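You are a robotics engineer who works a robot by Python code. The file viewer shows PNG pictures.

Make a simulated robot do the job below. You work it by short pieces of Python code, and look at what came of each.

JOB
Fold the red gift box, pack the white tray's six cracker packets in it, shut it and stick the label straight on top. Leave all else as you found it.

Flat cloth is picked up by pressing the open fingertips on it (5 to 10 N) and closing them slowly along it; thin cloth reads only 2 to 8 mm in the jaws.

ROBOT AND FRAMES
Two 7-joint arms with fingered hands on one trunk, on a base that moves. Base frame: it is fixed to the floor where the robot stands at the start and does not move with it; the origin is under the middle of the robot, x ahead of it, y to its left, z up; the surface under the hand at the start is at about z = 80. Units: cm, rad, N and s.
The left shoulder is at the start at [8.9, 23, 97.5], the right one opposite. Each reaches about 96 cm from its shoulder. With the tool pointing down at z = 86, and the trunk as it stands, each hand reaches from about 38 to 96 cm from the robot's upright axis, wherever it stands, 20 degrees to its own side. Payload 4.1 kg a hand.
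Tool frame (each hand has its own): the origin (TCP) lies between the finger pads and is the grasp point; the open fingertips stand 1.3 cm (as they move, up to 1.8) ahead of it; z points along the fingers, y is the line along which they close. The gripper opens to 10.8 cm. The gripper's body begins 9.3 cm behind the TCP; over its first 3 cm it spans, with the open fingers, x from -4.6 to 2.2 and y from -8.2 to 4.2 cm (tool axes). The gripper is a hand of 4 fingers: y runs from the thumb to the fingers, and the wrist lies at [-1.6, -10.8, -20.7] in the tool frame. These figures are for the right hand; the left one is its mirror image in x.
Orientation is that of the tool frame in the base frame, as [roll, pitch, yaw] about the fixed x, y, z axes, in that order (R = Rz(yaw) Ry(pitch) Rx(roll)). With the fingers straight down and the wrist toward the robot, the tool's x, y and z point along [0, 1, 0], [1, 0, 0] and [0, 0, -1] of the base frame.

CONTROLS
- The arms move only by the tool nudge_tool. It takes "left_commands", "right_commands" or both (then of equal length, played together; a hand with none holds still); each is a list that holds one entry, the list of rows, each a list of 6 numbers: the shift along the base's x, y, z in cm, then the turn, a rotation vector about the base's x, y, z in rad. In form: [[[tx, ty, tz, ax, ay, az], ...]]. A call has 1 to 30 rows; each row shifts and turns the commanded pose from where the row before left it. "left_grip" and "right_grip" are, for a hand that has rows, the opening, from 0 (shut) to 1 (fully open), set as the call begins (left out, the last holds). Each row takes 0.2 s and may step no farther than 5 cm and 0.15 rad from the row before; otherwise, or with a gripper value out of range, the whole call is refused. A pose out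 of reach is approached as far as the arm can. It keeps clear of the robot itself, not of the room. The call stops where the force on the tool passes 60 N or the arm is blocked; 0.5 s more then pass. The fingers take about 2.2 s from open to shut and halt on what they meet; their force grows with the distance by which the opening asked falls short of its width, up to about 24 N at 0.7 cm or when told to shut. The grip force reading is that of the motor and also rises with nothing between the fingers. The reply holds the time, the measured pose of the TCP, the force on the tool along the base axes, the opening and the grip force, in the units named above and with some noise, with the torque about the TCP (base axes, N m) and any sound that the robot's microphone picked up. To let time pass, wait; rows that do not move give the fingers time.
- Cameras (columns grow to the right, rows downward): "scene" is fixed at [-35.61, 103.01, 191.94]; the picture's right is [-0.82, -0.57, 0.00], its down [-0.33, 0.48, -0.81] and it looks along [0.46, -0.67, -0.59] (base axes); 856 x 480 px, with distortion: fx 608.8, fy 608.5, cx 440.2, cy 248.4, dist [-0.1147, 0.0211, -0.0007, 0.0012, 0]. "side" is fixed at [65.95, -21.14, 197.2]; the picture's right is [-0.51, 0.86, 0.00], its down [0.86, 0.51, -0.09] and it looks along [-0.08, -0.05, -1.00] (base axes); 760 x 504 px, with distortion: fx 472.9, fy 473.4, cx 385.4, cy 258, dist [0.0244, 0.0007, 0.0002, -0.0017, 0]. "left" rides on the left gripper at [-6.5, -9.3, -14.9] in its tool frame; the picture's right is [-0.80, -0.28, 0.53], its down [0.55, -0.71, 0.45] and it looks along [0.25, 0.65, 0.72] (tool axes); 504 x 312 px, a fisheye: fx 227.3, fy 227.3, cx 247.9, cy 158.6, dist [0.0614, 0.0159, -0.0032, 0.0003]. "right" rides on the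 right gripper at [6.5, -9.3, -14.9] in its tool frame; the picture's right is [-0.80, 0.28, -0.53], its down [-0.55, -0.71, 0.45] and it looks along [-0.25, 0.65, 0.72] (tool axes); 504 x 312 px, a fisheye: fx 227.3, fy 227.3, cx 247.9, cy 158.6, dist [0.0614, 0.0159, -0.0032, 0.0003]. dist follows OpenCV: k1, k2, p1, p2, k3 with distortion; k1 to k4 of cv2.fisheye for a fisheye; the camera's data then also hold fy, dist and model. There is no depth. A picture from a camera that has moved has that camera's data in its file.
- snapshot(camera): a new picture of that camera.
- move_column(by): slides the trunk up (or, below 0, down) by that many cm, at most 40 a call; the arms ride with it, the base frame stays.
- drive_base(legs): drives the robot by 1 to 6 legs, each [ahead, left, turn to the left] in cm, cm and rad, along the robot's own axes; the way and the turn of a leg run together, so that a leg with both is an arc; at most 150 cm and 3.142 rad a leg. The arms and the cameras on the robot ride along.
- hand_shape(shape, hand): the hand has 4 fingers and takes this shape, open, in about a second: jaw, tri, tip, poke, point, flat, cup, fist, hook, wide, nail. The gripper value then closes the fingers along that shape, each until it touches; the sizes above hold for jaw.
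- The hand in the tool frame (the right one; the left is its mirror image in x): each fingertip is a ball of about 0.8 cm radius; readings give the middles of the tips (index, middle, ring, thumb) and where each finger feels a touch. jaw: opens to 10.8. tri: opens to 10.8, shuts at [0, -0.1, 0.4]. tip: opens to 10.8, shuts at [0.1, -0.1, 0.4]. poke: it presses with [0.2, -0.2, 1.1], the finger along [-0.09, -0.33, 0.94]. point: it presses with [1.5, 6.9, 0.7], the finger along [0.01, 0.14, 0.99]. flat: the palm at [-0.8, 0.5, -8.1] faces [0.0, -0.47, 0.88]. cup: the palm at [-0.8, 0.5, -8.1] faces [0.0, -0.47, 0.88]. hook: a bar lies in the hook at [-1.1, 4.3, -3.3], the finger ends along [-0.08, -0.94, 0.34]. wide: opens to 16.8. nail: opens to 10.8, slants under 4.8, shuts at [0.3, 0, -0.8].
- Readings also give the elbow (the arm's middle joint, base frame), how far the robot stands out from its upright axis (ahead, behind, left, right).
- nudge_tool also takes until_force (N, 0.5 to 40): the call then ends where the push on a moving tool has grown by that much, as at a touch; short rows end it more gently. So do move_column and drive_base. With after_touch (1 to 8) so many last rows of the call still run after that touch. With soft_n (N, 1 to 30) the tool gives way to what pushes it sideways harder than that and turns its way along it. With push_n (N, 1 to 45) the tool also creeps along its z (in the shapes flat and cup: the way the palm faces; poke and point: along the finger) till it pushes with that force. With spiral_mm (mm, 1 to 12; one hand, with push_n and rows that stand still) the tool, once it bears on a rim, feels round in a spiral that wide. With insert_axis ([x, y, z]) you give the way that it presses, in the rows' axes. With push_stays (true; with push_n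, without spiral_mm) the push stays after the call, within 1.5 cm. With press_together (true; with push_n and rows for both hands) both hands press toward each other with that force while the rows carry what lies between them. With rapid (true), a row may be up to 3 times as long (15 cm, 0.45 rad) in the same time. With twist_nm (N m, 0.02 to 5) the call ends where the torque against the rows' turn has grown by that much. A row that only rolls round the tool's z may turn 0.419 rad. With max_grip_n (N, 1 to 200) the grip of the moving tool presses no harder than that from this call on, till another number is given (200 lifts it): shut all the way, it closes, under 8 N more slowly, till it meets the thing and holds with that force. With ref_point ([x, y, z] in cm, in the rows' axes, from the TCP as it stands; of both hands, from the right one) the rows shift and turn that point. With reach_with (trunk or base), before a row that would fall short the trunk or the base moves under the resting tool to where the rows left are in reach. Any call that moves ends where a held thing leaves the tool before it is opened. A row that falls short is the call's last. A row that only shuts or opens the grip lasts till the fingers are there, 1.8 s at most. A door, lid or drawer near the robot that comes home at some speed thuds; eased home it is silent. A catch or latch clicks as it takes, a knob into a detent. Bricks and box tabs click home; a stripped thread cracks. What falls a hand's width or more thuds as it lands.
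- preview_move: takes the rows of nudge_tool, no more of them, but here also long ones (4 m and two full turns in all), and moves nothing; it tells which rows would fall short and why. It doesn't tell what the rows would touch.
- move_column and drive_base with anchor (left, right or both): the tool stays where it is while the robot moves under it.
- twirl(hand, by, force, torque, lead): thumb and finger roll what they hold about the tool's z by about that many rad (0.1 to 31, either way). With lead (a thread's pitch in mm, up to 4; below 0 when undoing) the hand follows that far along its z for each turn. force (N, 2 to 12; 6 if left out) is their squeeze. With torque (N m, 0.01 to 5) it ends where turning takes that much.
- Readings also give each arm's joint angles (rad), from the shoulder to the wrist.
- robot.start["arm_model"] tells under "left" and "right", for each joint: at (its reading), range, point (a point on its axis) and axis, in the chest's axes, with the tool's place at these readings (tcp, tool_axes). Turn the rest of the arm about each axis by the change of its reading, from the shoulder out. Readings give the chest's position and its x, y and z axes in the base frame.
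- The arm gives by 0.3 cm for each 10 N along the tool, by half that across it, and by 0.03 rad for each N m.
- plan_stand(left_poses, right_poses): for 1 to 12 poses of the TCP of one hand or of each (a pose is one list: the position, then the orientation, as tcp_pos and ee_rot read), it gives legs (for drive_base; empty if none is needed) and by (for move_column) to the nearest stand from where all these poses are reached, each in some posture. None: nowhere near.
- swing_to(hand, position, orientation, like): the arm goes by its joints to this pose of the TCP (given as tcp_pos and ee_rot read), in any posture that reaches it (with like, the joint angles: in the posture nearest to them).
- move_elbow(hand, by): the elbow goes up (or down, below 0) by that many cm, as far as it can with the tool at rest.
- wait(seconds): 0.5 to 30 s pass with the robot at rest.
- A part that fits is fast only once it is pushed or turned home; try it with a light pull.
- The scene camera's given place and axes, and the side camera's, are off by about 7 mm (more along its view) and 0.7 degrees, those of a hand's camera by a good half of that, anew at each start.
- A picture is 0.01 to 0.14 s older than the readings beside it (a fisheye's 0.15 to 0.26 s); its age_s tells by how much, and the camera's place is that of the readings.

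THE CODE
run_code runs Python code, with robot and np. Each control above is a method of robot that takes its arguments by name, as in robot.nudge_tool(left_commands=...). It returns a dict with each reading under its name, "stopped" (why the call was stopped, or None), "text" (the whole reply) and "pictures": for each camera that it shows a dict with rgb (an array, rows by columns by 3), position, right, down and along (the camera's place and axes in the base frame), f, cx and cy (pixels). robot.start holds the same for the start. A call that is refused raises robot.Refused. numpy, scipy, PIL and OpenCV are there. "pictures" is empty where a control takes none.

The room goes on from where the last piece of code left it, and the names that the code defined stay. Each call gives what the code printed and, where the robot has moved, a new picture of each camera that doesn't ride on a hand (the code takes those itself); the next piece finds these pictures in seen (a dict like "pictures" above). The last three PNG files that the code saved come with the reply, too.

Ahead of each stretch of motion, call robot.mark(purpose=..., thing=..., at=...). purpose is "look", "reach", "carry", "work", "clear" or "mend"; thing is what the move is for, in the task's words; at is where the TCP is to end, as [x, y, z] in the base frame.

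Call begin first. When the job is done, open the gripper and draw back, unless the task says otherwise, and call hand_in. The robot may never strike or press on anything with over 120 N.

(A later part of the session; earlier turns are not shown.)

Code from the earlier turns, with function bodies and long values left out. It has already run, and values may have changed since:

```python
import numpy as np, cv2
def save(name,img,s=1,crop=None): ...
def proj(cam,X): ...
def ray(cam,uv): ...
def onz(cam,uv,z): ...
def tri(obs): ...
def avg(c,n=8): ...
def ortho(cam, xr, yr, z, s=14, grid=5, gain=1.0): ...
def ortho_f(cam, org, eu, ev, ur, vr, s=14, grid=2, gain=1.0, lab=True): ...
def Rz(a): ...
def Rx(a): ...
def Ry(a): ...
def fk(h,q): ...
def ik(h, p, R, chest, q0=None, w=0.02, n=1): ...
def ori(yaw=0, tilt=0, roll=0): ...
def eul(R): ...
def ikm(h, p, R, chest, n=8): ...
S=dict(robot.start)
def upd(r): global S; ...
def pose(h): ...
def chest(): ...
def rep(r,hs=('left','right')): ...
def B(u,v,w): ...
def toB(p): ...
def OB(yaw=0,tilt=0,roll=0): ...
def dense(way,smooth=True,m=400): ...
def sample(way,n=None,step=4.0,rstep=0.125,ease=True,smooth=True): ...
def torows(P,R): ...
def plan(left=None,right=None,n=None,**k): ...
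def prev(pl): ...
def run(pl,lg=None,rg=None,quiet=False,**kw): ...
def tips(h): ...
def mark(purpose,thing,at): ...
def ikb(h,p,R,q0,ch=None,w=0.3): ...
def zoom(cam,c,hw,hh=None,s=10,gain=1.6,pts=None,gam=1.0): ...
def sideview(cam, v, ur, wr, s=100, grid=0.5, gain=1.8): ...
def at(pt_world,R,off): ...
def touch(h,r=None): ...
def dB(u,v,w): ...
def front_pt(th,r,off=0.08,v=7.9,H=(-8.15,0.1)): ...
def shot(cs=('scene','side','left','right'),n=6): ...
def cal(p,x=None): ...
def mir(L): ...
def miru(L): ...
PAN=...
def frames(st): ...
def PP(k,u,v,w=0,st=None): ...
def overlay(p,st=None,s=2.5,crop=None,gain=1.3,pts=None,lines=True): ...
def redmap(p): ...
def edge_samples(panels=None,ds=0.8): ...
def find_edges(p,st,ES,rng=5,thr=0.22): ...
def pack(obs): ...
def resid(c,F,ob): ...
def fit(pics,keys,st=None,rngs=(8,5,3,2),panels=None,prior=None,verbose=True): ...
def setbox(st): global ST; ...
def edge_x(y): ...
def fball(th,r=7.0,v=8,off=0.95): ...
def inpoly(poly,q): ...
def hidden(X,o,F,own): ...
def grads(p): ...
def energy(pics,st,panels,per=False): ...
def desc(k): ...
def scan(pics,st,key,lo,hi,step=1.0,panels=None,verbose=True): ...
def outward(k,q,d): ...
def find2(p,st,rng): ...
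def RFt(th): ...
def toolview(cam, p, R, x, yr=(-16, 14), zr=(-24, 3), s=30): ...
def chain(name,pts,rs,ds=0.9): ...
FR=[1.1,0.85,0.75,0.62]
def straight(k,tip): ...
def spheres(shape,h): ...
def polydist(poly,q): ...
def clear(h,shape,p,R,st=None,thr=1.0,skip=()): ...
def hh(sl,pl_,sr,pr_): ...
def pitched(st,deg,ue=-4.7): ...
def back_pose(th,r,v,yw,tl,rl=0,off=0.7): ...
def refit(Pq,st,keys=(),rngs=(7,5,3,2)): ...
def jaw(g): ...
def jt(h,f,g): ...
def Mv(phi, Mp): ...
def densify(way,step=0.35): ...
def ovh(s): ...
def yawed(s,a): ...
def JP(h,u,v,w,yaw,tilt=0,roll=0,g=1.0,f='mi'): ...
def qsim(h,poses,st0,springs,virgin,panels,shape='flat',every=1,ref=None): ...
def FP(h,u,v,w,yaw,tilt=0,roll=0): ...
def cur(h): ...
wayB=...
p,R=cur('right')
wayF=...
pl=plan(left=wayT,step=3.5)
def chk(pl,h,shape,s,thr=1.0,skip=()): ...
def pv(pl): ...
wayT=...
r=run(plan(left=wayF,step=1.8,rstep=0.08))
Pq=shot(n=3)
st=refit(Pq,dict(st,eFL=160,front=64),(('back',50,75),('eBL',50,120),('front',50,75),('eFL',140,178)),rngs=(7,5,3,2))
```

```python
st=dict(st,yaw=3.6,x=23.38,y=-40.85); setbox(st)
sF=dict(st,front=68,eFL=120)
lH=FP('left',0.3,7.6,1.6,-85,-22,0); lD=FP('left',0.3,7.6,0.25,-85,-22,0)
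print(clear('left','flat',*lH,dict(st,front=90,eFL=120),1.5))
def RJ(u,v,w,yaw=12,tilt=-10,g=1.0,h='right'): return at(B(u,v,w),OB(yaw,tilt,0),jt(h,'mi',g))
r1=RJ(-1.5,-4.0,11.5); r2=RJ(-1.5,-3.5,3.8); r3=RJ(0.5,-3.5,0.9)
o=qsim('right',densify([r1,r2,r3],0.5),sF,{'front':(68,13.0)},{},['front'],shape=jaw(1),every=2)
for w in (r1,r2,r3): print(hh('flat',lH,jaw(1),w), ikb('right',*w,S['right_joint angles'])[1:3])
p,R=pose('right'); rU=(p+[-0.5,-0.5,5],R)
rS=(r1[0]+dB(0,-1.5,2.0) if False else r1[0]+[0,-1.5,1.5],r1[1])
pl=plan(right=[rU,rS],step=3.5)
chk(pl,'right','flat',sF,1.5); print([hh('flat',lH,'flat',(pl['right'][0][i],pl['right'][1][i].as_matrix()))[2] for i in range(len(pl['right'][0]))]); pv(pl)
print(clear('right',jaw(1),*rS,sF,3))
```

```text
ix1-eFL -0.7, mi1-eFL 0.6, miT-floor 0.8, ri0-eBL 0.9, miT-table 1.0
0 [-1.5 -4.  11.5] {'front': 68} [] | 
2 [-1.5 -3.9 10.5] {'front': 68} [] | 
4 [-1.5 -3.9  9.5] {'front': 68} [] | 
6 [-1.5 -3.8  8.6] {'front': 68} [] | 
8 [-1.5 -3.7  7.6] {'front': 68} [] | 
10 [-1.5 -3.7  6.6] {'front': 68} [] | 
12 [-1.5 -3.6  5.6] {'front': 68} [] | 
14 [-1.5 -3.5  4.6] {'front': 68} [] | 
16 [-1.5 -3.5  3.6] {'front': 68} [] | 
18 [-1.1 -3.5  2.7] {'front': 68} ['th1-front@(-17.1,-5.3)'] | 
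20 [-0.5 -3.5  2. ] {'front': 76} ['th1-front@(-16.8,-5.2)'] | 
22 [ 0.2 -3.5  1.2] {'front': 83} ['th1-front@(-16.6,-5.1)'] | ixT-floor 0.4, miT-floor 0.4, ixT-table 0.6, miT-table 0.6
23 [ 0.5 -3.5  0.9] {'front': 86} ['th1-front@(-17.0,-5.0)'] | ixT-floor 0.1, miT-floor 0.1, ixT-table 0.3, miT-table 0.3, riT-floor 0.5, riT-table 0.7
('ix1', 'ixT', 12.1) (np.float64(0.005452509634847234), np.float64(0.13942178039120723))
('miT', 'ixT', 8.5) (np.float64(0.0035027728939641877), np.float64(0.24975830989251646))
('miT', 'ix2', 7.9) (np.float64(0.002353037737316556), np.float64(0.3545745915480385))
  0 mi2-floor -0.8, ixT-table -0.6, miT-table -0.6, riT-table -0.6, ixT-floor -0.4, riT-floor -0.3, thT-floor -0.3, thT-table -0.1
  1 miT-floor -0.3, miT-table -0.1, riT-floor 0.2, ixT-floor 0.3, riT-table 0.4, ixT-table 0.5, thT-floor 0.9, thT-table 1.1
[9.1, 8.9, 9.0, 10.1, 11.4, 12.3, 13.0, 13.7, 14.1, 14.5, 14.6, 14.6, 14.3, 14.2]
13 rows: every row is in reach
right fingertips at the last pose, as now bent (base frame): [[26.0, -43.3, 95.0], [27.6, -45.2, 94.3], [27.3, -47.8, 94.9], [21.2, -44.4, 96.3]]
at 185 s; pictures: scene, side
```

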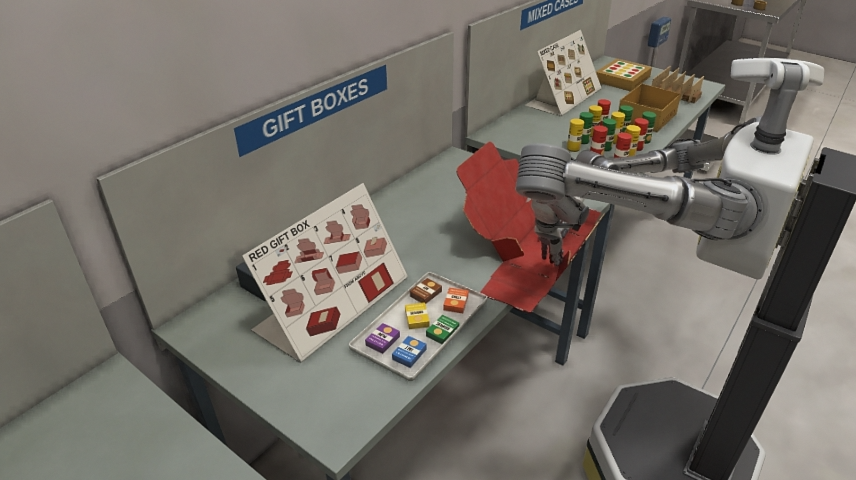

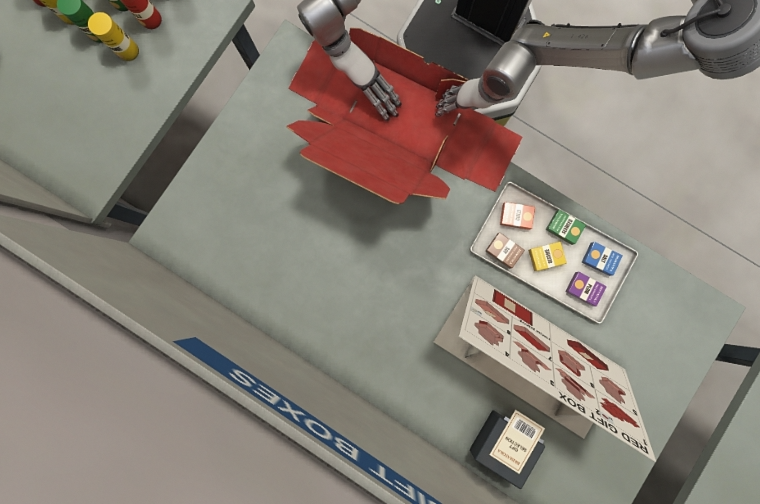

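```python
mark('reach','red gift box: hold the floor',lD[0])
r=run(plan(left=[FP('left',-1.0,7.4,2.0,-85,-24,0),lH,lD],step=1.6))
r1=RJ(-1.8,-4.0,11.5,15); rS=(r1[0]+[0,-0.5,1.0],r1[1])
p,R=pose('right'); rU=(p+[-0.3,-0.5,5],R)
mark('reach','red gift box: hold the front wall upright',rS[0])
r=run(plan(right=[rU,rS],step=3.5))
r=upd(robot.hand_shape(shape='jaw',hand='right')); rep(r); print(S['right_fingertips'])
Pq=shot(n=3)
st=refit(Pq,dict(st,eFL=120,front=68),(('back',45,70),('front',55,80),('eFL',80,150)),rngs=(7,5,3,2)); print(ovh(st))
save('a.png',overlay(Pq['side'],st,4,(270,0,570,270)))
save('b.png',np.hstack([overlay(Pq['left'],st,2,None,1.0),overlay(Pq['right'],st,2,None,1.0)]))
```

```text
t 186.8 stopped: None
  left [20.33, -21.92, 82.72] [-2.782, -0.002, 0.149] F [-0.1, 2.9, 8.9] op 10.38 0.0 q [1.604, 0.99, -2.117, 2.079, 1.368, -0.52, -0.002]
  | left_touch: [-, [1.09, 11.73, -1.68], -, -] | right_touch: [-, [-1.27, 11.44, -1.76], -, -] | left joints allow a turn about the tool's z of: [3.142, -2.618]
t 190.6 stopped: None
  right [15.77, -46.52, 93.82] [-2.956, -0.001, 1.899] F [0.1, 0.1, -0.3] op 10.36 0.1 q [0.836, 0.593, -0.969, 2.379, 0.702, -1.845, 1.216]
  | left_touch: [-, [1.21, 11.65, -1.62], -, -] | right joints allow a turn about the tool's z of: [1.396, -4.363]
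t 191.5 stopped: None
  left [20.5, -22.18, 82.81] [-2.793, -0.003, 0.145] F [1.0, -2.5, 9.7] op 0.0 0.0 q [1.599, 0.991, -2.114, 2.08, 1.358, -0.511, -0.002]
  right [15.82, -46.76, 93.85] [-2.956, -0.001, 1.899] F [-0.3, -1.2, -0.3] op 10.62 0.1 q [0.836, 0.593, -0.967, 2.377, 0.703, -1.845, 1.215]
  | left_touch: [-, [1.2, 11.6, -1.64], -, -]
[[0.93, 6.39, 0.26], [-1.0, 6.67, 0.33], [-2.89, 6.64, -0.05], [-0.67, -5.77, 0.31]]
[21, 64, 34, 27] {'x': np.float64(23.36), 'y': np.float64(-41.28), 'yaw': np.float64(2.76)} res 0.43
back best 51.0 per cam {'scene': np.float64(52.5), 'side': np.float64(51.0), 'left': np.float64(49.5), 'right': np.float64(49.5)}
front best 62.5 per cam {'scene': np.float64(62.5), 'side': np.float64(64.0), 'left': np.float64(68.5), 'right': np.float64(62.5)}
eFL best 122.0 per cam {'scene': np.float64(122.0), 'side': np.float64(122.0), 'left': np.float64(119.0), 'right': np.float64(129.5)}
[5.94, 5.74, 3.84, 1.99, 0.7]
at 192 s; pictures: scene, side, a.png
```

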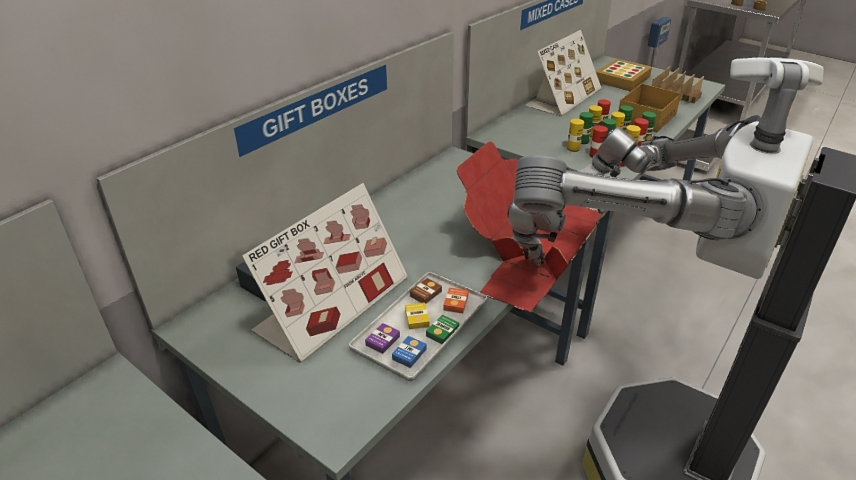

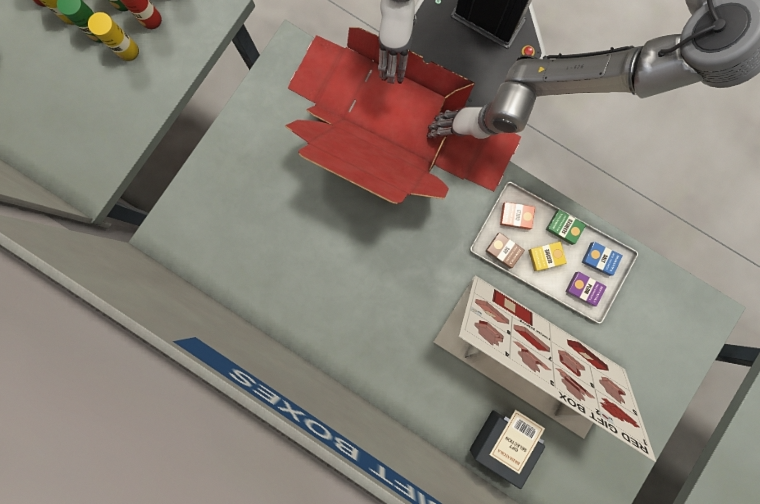

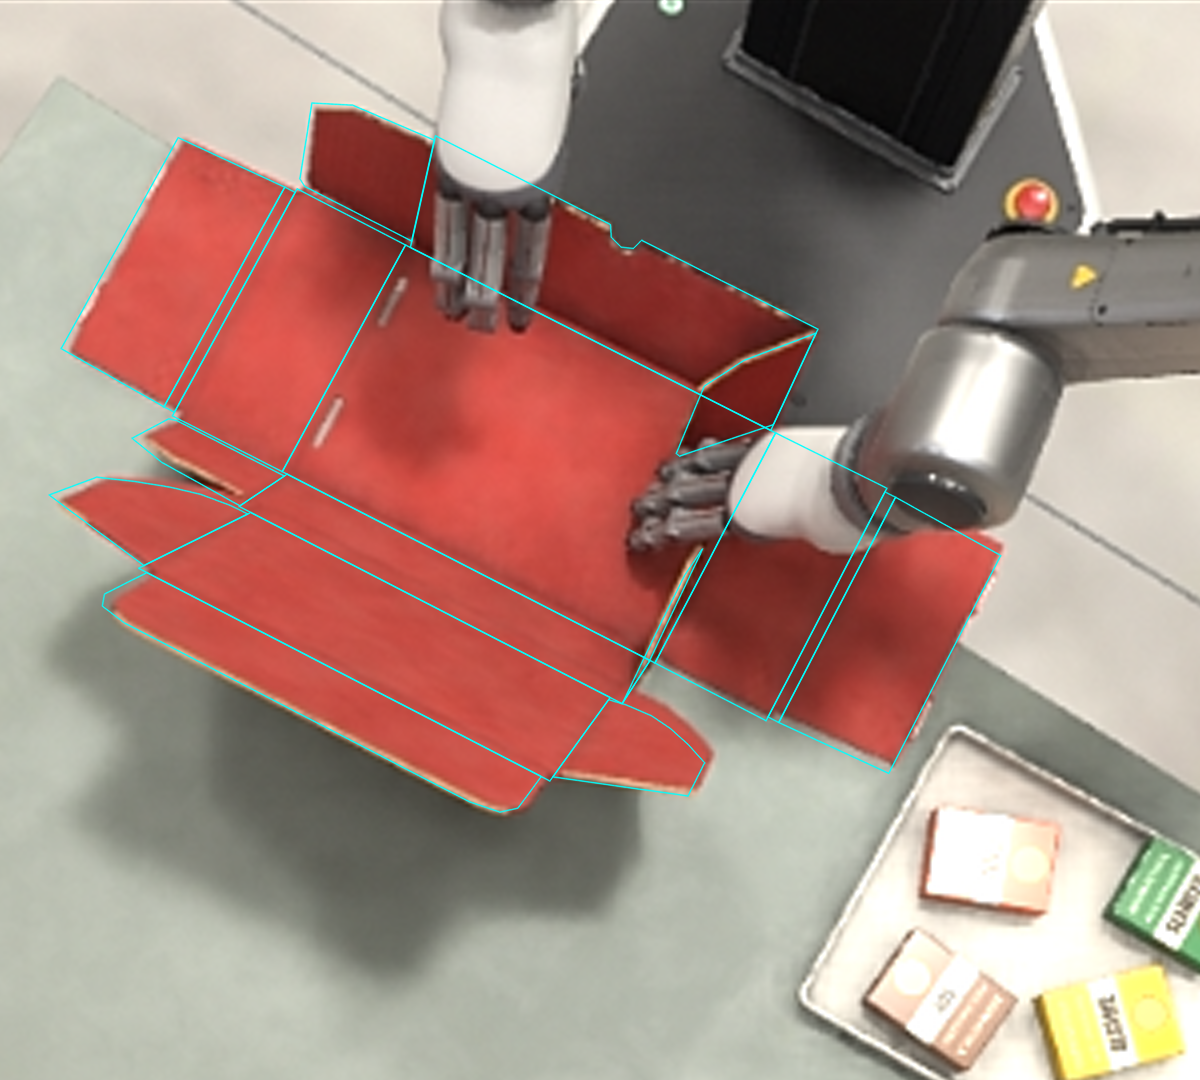

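View /workdir/runs/start0/b.png

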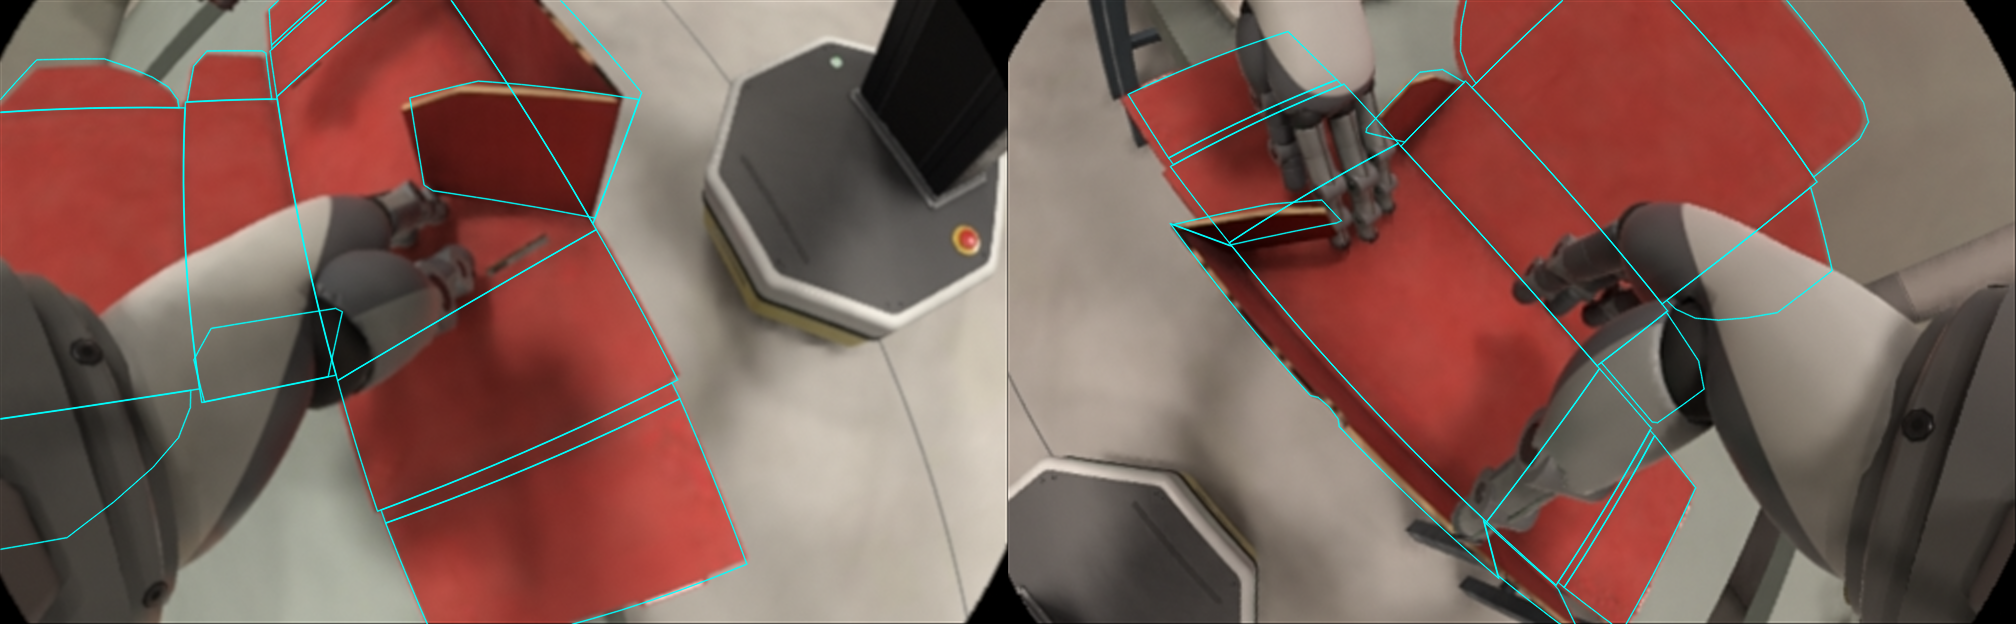

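```python
setbox(st); print([toB(t).round(2) for t in tips('right')])
def RJ(u,v,w,yaw=15,tilt=-10,off=(-1.0,6.6,0.33)): return at(B(u,v,w),OB(yaw,tilt,0),off)
r2=RJ(-1.9,-3.6,4.0); r3=RJ(0.3,-3.4,1.25)
mark('work','red gift box: push the front wall upright',r3[0])
r=run(plan(right=[RJ(-2.0,-3.8,7.5),r2,r3],step=1.8))
print([toB(t).round(2) for t in tips('right')],touch('right',r))
Pq=shot(n=3)
st=refit(Pq,dict(st,front=85),(('front',70,98),('eFL',80,150)),rngs=(7,5,3,2)); print(ovh(st))
save('a.png',overlay(Pq['side'],st,4,(270,0,570,270)))
save('b.png',np.hstack([overlay(Pq['left'],st,2,None,1.0),overlay(Pq['right'],st,2,None,1.0)]))
```

```text
[array([-2.06, -2.5 , 12.42]), array([-1.28, -4.28, 12.29]), array([-0.71, -6.08, 12.67]), array([-13.11,  -7.34,  14.61])]
t 193.8 stopped: None
  right [17.24, -45.82, 82.64] [-2.955, 0.004, 1.883] F [-1.1, -0.7, 3.3] op 10.75 0.1 q [0.749, 0.6, -1.182, 2.178, 0.487, -1.58, 1.206]
  | left_touch: [[-1.75, 11.29, -2.52], [1.18, 11.54, -1.69], -, -] | right_touch: [-, [-1.17, 6.31, 1.28], -, [-0.14, -3.75, -4.62]] | right joints allow a turn about the tool's z of: [1.571, -4.189]
[array([-1.  , -1.99,  1.2 ]), array([-0.4 , -3.69,  1.14]), array([ 0.26, -5.29,  1.44]), array([-11.92,  -6.48,   3.63])] [None, [-0.27, -3.83, 0.22], None, [-9.03, -5.1, 7.88]]
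[23, 80, 28, 2] {'x': np.float64(23.3), 'y': np.float64(-41.09), 'yaw': np.float64(2.98)} res 0.63
front best 85.0 per cam {'scene': np.float64(83.5), 'side': np.float64(85.0), 'left': np.float64(86.5), 'right': np.float64(70.0)}
eFL best 131.0 per cam {'scene': np.float64(132.5), 'side': np.float64(132.5), 'left': np.float64(129.5), 'right': np.float64(135.5)}
[6.12, 5.89, 3.9, 1.98, 0.65]
at 194 s; pictures: scene, side, a.png
```

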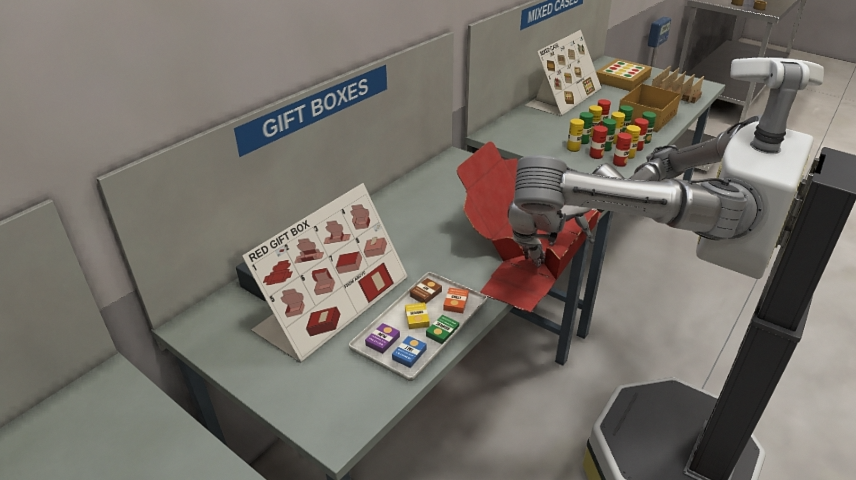

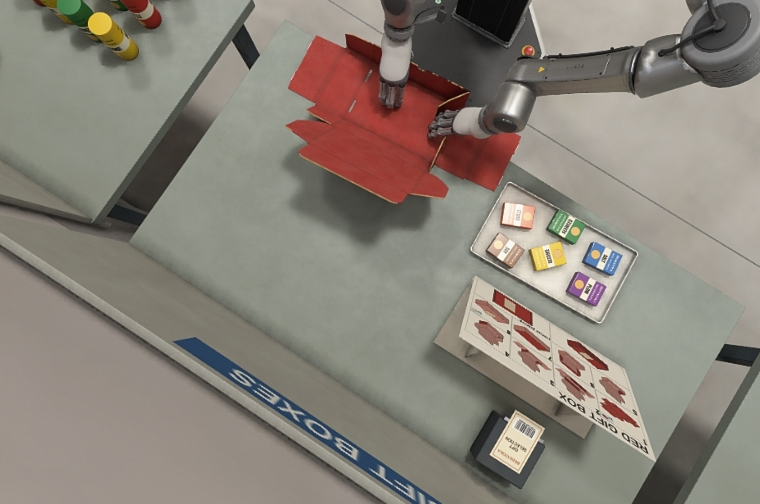

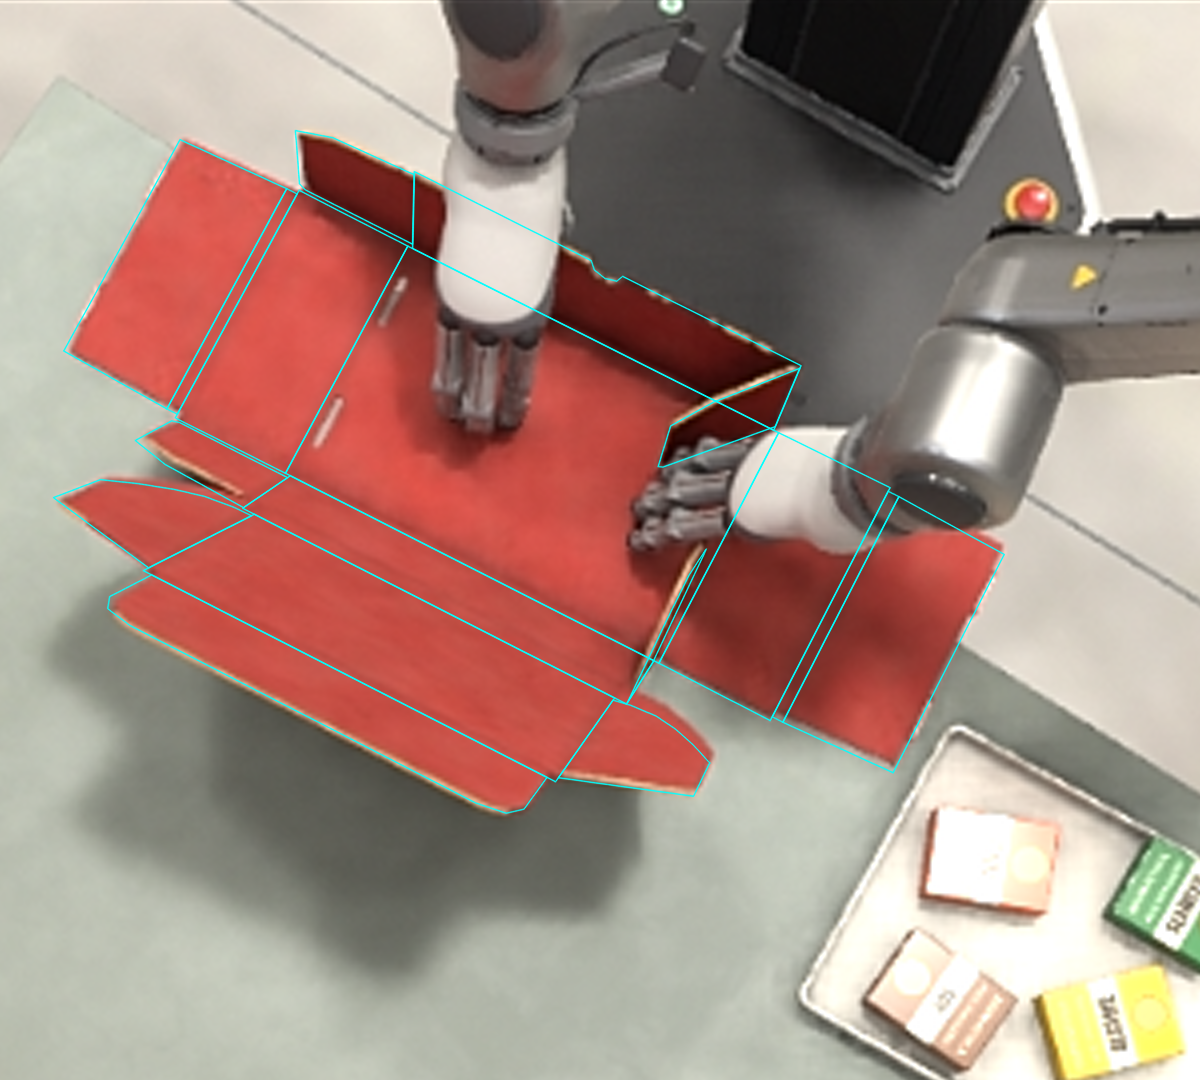

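View /workdir/runs/start0/b.png

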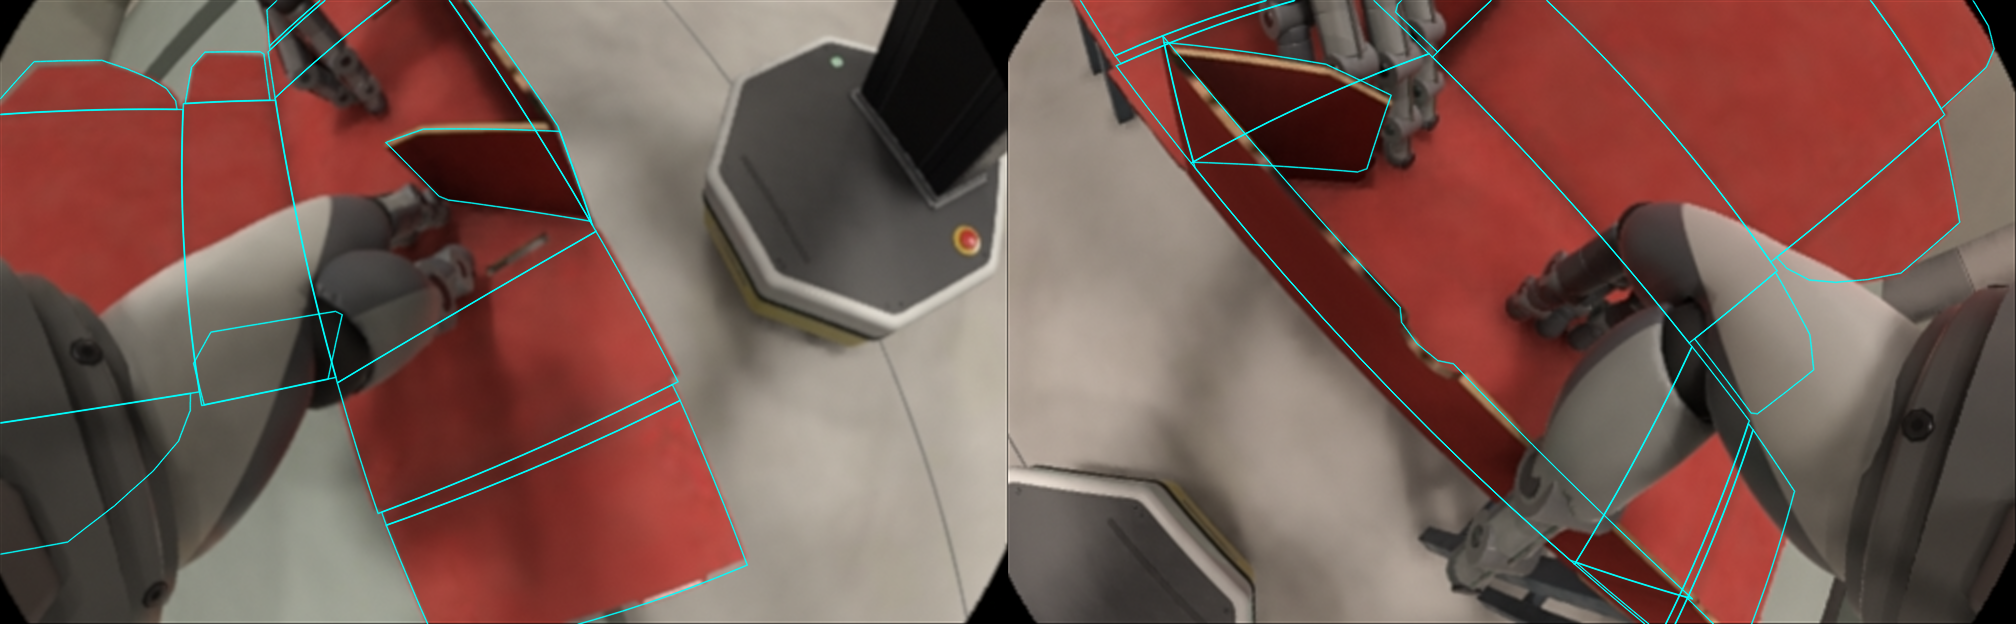

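```python
p,R=cur('right'); d=B(0.45,0,0)-B(0,0,0)
mark('work','red gift box: hold the floor and the front wall',p+d+[0,0,-0.9])
r=run(plan(right=[(p+d*0.9+[0,0,-0.1],R),(p+d+[0,0,-0.9],R)],n=3,smooth=False))
print([toB(t).round(2) for t in tips('right')],touch('right',r),S['right_fingertips'],S['right_wrist_torque'],S['left_ft_force'])
```

```text
t 194.9 stopped: None
  right [17.78, -45.8, 82.43] [-2.98, 0.002, 1.883] F [-4.0, -1.6, 19.1] op 10.26 0.0 q [0.744, 0.597, -1.187, 2.161, 0.459, -1.555, 1.199]
  | left_touch: [-, [1.16, 11.61, -1.54], -, -] | right_touch: [-, [-1.07, 5.92, 1.17], -, [-0.1, -3.82, -4.8]] | right joints allow a turn about the tool's z of: [1.571, -4.189]
[array([-0.43, -1.98,  1.13]), array([-0.19, -3.81,  1.12]), array([ 0.83, -5.29,  1.38]), array([-11.4 ,  -6.49,   3.27])] [None, [-0.05, -3.81, 0.32], None, [-8.66, -5.12, 7.78]] [[0.79, 5.9, 0.35], [-1.03, 5.66, 0.41], [-2.73, 6.21, 0.06], [-0.7, -6.06, 0.14]] [0.09, -0.67, -0.04] [0.9, -1.9, 8.3]
at 195 s; pictures: scene, side
```

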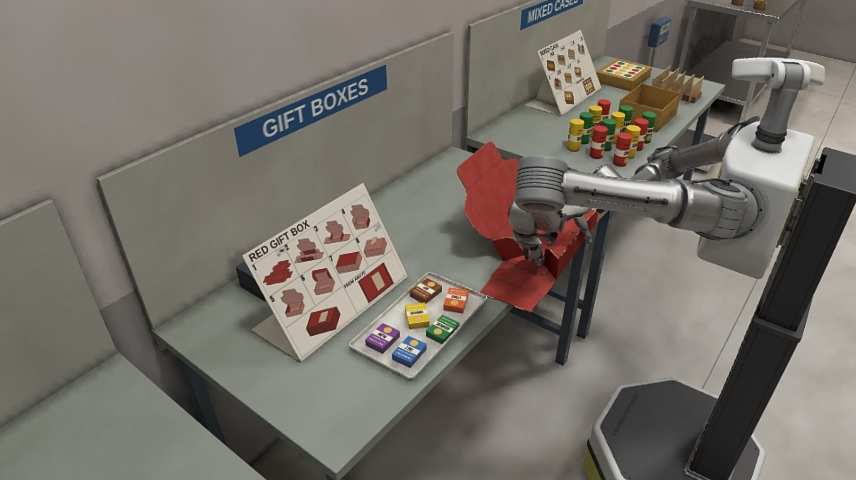

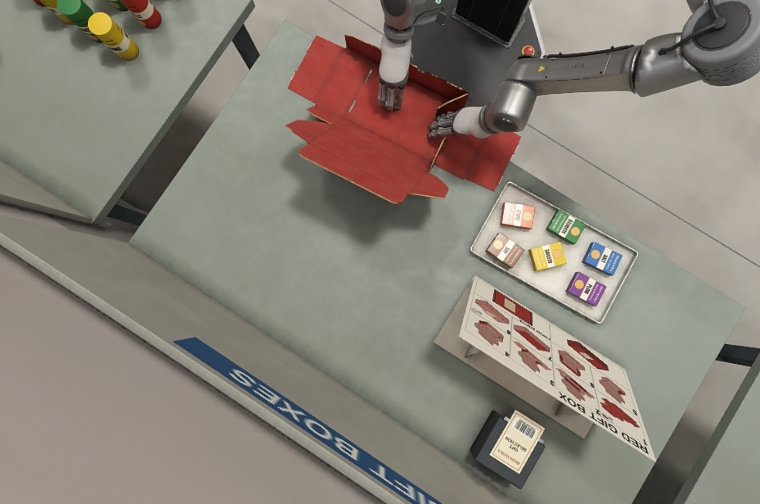

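```python
FR[:]=[1.1,0.9,0.8,0.78]
st=dict(st,front=88.5,eFL=92,eBL=92,back=51); setbox(st)
def contact(h,s,g,R,u,vv,pan=None,gap=0.0,f='mi'):
    sg=1 if h=='left' else -1; pan=pan or ('iL' if h=='left' else 'iR')
    Rk,t=frames(s)[pan]; n=-Rk[:,2]; c=Rk@np.array([u,sg*vv,0])+t
    nm,P,rs=spheres(jaw(g),h); m=np.array([x[:2] in ('ix','mi','ri') for x in nm]); off=jt(h,f,g)
    for d in np.arange(5,0,-0.02):
        p=c+n*d-R@off; q=(p+P[m]@R.T-t)@Rk
        if (np.hypot(polydist(PAN[pan][3],q[:,:2]),q[:,2])-rs[m]-0.1).min()<gap: break
    return p,R
def S1(a,psi=0,side='L',base=None):
    return dict(base or st,**{'o'+side:a,'s'+side:psi/2,'i'+side:psi/2})
way1=[];ss=[]
for a,u,vv,yaw,tilt in [(0,-6.0,27.2,-75,46),(12,-6.0,27.2,-75,46),(26,-5.8,27.2,-77,46),(40,-5.0,27.3,-80,46),(54,-3.6,27.4,-84,46),(68,-2.0,27.4,-88,46),(80,-1.0,27.4,-90,46),(89,-0.7,27.4,-90,46)]:
    s=S1(a); w=contact('left',s,1.0,OB(yaw,tilt,0),u,vv); way1.append(w); ss.append(s)
    q,e,m,J=ikb('left',*w,S['left_joint angles'])
    print(a,toB(w[0]+w[1]@jt('left','mi',1)).round(1),round(e,1),round(m,2),clear('left',jaw(1),*w,s,2.0),'| wrist',J[5].round(1),'elbow',J[3].round(1))
```

```text
0 [-6.  27.2 -3.9] 0.0 0.92 mi1-iL -0.0, ri1-iL 1.3, ix1-iL 1.3, riT-table 1.7 | wrist [ 8.1 11.6 78.6] elbow [-17.6  13.6 100.4]
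12 [-6.  27.5  0.2] 0.0 0.97 mi1-iL -0.0, ix1-iL 1.0, ri1-iL 1.0, riT-table 1.8 | wrist [ 8.1 11.9 82.6] elbow [-18.4  15.5 103.2]
26 [-5.8 26.6  4.4] 0.0 1.0 mi1-iL -0.0, ix1-iL 0.7, ri2-iL 0.9 | wrist [ 9.3 11.3 86.9] elbow [-17.9  16.9 106.1]
40 [-5.  24.9  8.1] 0.0 0.95 mi1-iL -0.0, ixT-iL 0.3, riT-iL 0.7 | wrist [11.5  9.9 90.5] elbow [-16.9  17.1 107.2]
54 [-3.6 22.4 10.9] 0.0 0.95 ixT-iL -0.0, mi2-iL 0.1, riT-iL 0.4 | wrist [14.9  7.8 93.4] elbow [-14.3  16.6 107.7]
68 [-2.  19.4 12.9] 0.0 0.63 ixT-iL -0.0, miT-iL 0.1, riT-iL 0.3 | wrist [18.6  5.1 95.3] elbow [-15.6   7.   93.5]
80 [-1.  16.6 13.9] 0.0 0.64 ixT-iL -0.0, miT-iL -0.0, riT-iL 0.2 | wrist [20.7  2.4 96.3] elbow [-13.3   6.1  93.5]
89 [-0.7 14.4 14.2] 0.0 0.67 ixT-iL -0.0, miT-iL -0.0, riT-iL 0.3 | wrist [21.1  0.2 96.7] elbow [-12.7   5.2  93.1]
at 195 s; pictures: none, as the robot has not moved
```

```python
wayO=[FP('left',0.6,8.3,3.5,-85,-22,0),FP('left',0.5,13.0,9.5,-84,-15,0),FP('left',-2.0,22.0,13.0,-78,18,0)]
pl=plan(left=wayO,step=3.5); chk(pl,'left','flat',dict(st,eFL=125),0.8)
w0=contact('left',S1(0),1.0,OB(-75,46,0),-6.0,27.5,gap=0.7)
wayS=[JP('left',-5.5,32.3,6.0,-75,42),JP('left',-6.0,32.8,-2.5,-75,46),w0]
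P_,R_=sample([wayO[-1]]+wayS,step=2)
for i in range(len(P_)):
    c=clear('left',jaw(1),P_[i],R_[i].as_matrix(),st,1.6)
    if c: print(i,c)
ok=pv(plan(left=wayO+wayS))
if ok:
    mark('reach','red gift box: left side panel',w0[0])
    r=run(pl,quiet=True)
    r=upd(robot.hand_shape(shape='jaw',hand='left'))
    r=run(plan(left=wayS[:2],step=3.8))
    print([toB(t).round(2) for t in tips('left')],S['left_fingertips'],S['right_ft_force'])
    Pq=shot(n=3)
    st=refit(Pq,st,(('front',80,98),('eFL',70,130),('eBL',70,120),('back',45,70)),rngs=(7,5,3,2)); print(ovh(st))
    save('a.png',overlay(Pq['side'],st,4,(270,0,570,270)))
    save('b.png',np.hstack([overlay(Pq['left'],st,2,None,1.0),overlay(Pq['right'],st,2,None,1.0)]))
```

```text
0 miT-floor -0.7, ixT-eFL -0.7, miT-table -0.5, ri0-eBL -0.1, riT-floor 0.0, ixT-floor 0.1, riT-table 0.2, ixT-table 0.3
  1 ixT-eFL -0.8, ri0-eBL 0.3, miT-floor 0.4, miT-table 0.6
  2 ixT-eFL -0.4
13 mi1-iL 1.0
14 mi1-iL 0.7
17 rows: every row is in reach
left fingertips at the last pose, as now bent (base frame): [[14.0, -15.3, 80.3], [16.6, -15.6, 80.9], [18.5, -14.0, 80.7], [12.6, -11.7, 77.2]]
t 201.3 stopped: None
  left [13.27, -4.67, 73.18] [2.341, 0.0, 0.31] F [1.7, 0.1, -0.8] op 10.4 0.0 q [0.061, 0.963, -0.304, 1.285, 2.559, -1.285, -1.901]
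  | right_touch: [-, [-1.06, 6.21, 1.33], -, [-0.27, -4.02, -4.79]] | left joints allow a turn about the tool's z of: [1.745, -1.745]
[array([-7.87, 32.29, -2.7 ]), array([-6.  , 32.69, -2.68]), array([-4.43, 33.5 , -2.36]), array([ -8.47,  41.04, -11.25])] [[-0.93, 6.1, 0.37], [0.98, 6.17, 0.42], [2.7, 6.14, -0.08], [0.72, -6.04, 0.14]] [-0.5, -0.4, 18.6]
[43, 73, 11, 2] {'x': np.float64(24.34), 'y': np.float64(-40.68), 'yaw': np.float64(3.69)} res 0.35
front best 80.0 per cam {'scene': np.float64(80.0), 'side': np.float64(80.0), 'left': np.float64(83.0), 'right': np.float64(80.0)}
eFL best 86.5 per cam {'scene': np.float64(82.0), 'side': np.float64(85.0), 'left': np.float64(89.5), 'right': np.float64(88.0)}
eBL best 91.0 per cam {'scene': np.float64(89.5), 'side': np.float64(91.0), 'left': np.float64(85.0), 'right': np.float64(112.0)}
back best 51.0 per cam {'scene': np.float64(51.0), 'side': np.float64(51.0), 'left': np.float64(51.0), 'right': np.float64(51.0)}
[5.45, 5.11, 2.87, 0.69, -0.75]
at 201 s; pictures: scene, side, a.png
```

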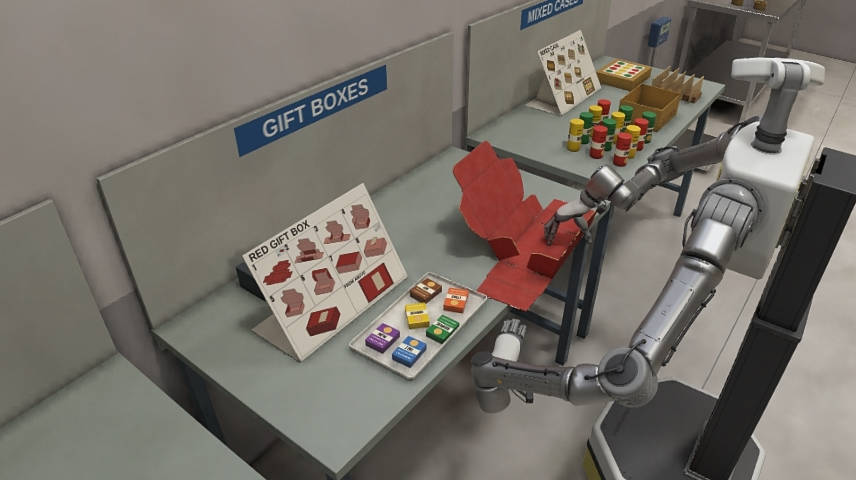

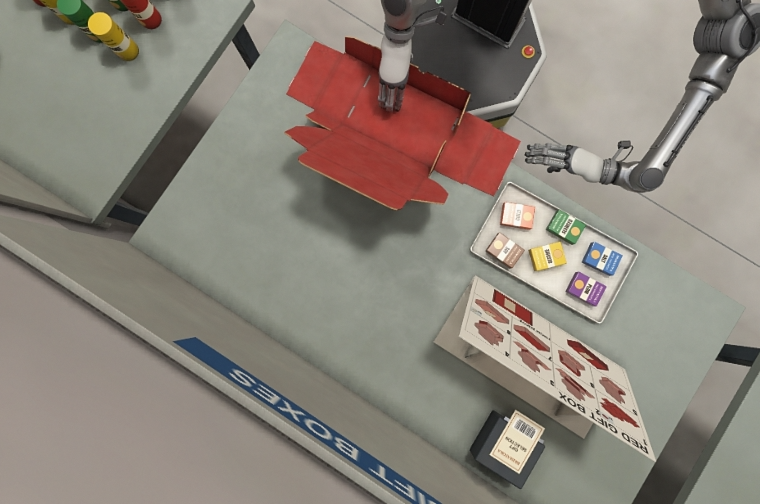

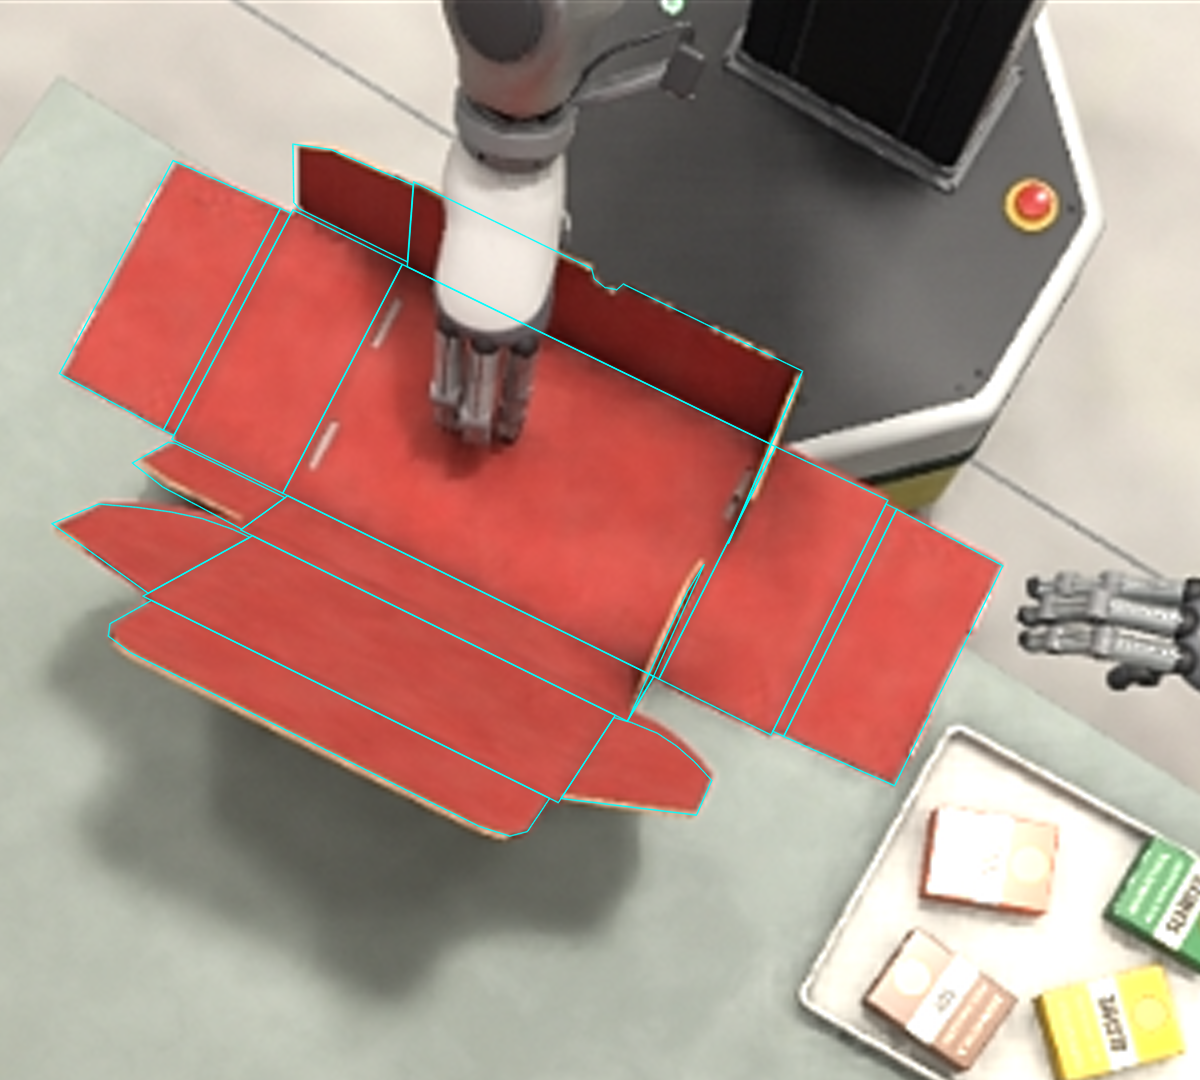

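View /workdir/runs/start0/b.png

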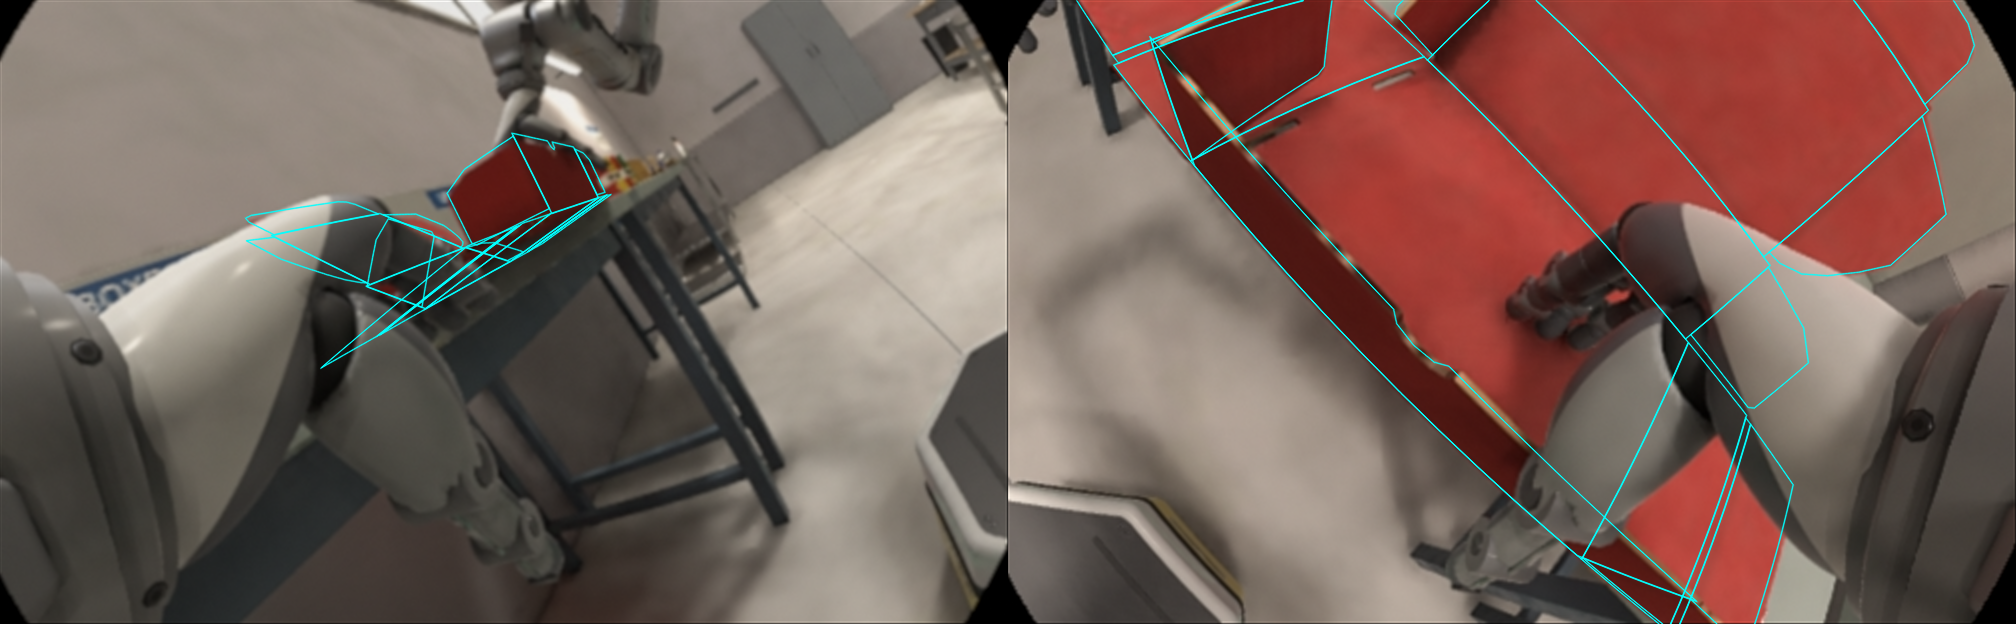

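```python
st=dict(st,front=80.5); setbox(st)
print([toB(t).round(2) for t in tips('right')],touch('right'),S['right_fingertips'])
p,R=cur('right'); rN=(p+R[:,1]*0.8,R)
w0=contact('left',S1(0),1.0,OB(-75,46,0),-6.6,27.5,gap=0.5)
print(clear('left',jaw(1),*w0,st,2.5))
mark('reach','red gift box: left side panel',w0[0])
r=run(plan(left=[w0],right=[rN],n=4),rg=0.85)
print([toB(t).round(2) for t in tips('right')],touch('right'),S['right_fingertips'],touch('left'))
Pq=shot(n=3)
st=refit(Pq,st,(('front',78,98),('eFL',70,130)),rngs=(7,5,3,2)); print(ovh(st))
save('a.png',overlay(Pq['side'],st,4,(270,0,570,270)))
```

```text
[array([-1.25, -2.38,  1.25]), array([-0.7 , -4.06,  1.24]), array([-0.04, -5.71,  1.52]), array([-12.49,  -6.79,   3.29])] [None, [-0.64, -4.14, 0.25], None, [-9.76, -5.59, 7.83]] [[0.79, 5.9, 0.35], [-0.97, 6.02, 0.36], [-2.73, 6.21, 0.06], [-0.74, -6.25, 0.14]]
mi1-iL 0.5, riT-table 1.6, ri1-iL 1.8, ix1-iL 2.0
t 202.7 stopped: None
  left [13.52, -9.73, 71.45] [2.34, 0.003, 0.324] F [-0.3, -0.6, -0.3] op 10.4 0.1 q [0.028, 0.869, -0.272, 1.384, 2.449, -1.182, -1.847]
  right [18.64, -45.35, 82.28] [-2.99, 0.002, 1.885] F [-0.5, -1.3, 17.7] op 9.74 5.1 q [0.744, 0.592, -1.18, 2.133, 0.452, -1.531, 1.183]
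  | right_touch: [[1.19, 6.13, 1.14], [-1.24, 5.46, 1.15], -, [-0.18, -3.37, -5.16]] | left joints allow a turn about the tool's z of: [1.92, -1.745] | right joints allow a turn about the tool's z of: [1.571, -4.189]
[array([-1.02, -2.18,  0.87]), array([-0.61, -3.93,  1.1 ]), array([-0.23, -5.67,  1.47]), array([-10.71,  -6.09,   2.61])] [[-0.58, -1.69, 0.22], [-0.62, -4.21, 0.32], None, [-8.42, -5.09, 7.89]] [[0.82, 5.49, 0.59], [-0.98, 5.42, 0.37], [-2.75, 5.3, 0.02], [-0.58, -5.01, 0.43]] [None, [-5.87, 25.15, 0.86], None, None]
[49, 72, 4, 9] {'x': np.float64(24.34), 'y': np.float64(-40.69), 'yaw': np.float64(3.75)} res 0.34
front best 90.0 per cam {'scene': np.float64(88.5), 'side': np.float64(90.0), 'left': np.float64(90.0), 'right': np.float64(90.0)}
eFL best 83.5 per cam {'scene': np.float64(82.0), 'side': np.float64(83.5), 'left': np.float64(85.0), 'right': np.float64(88.0)}
[5.48, 5.13, 2.87, 0.67, -0.77]
at 203 s; pictures: scene, side, a.png
```

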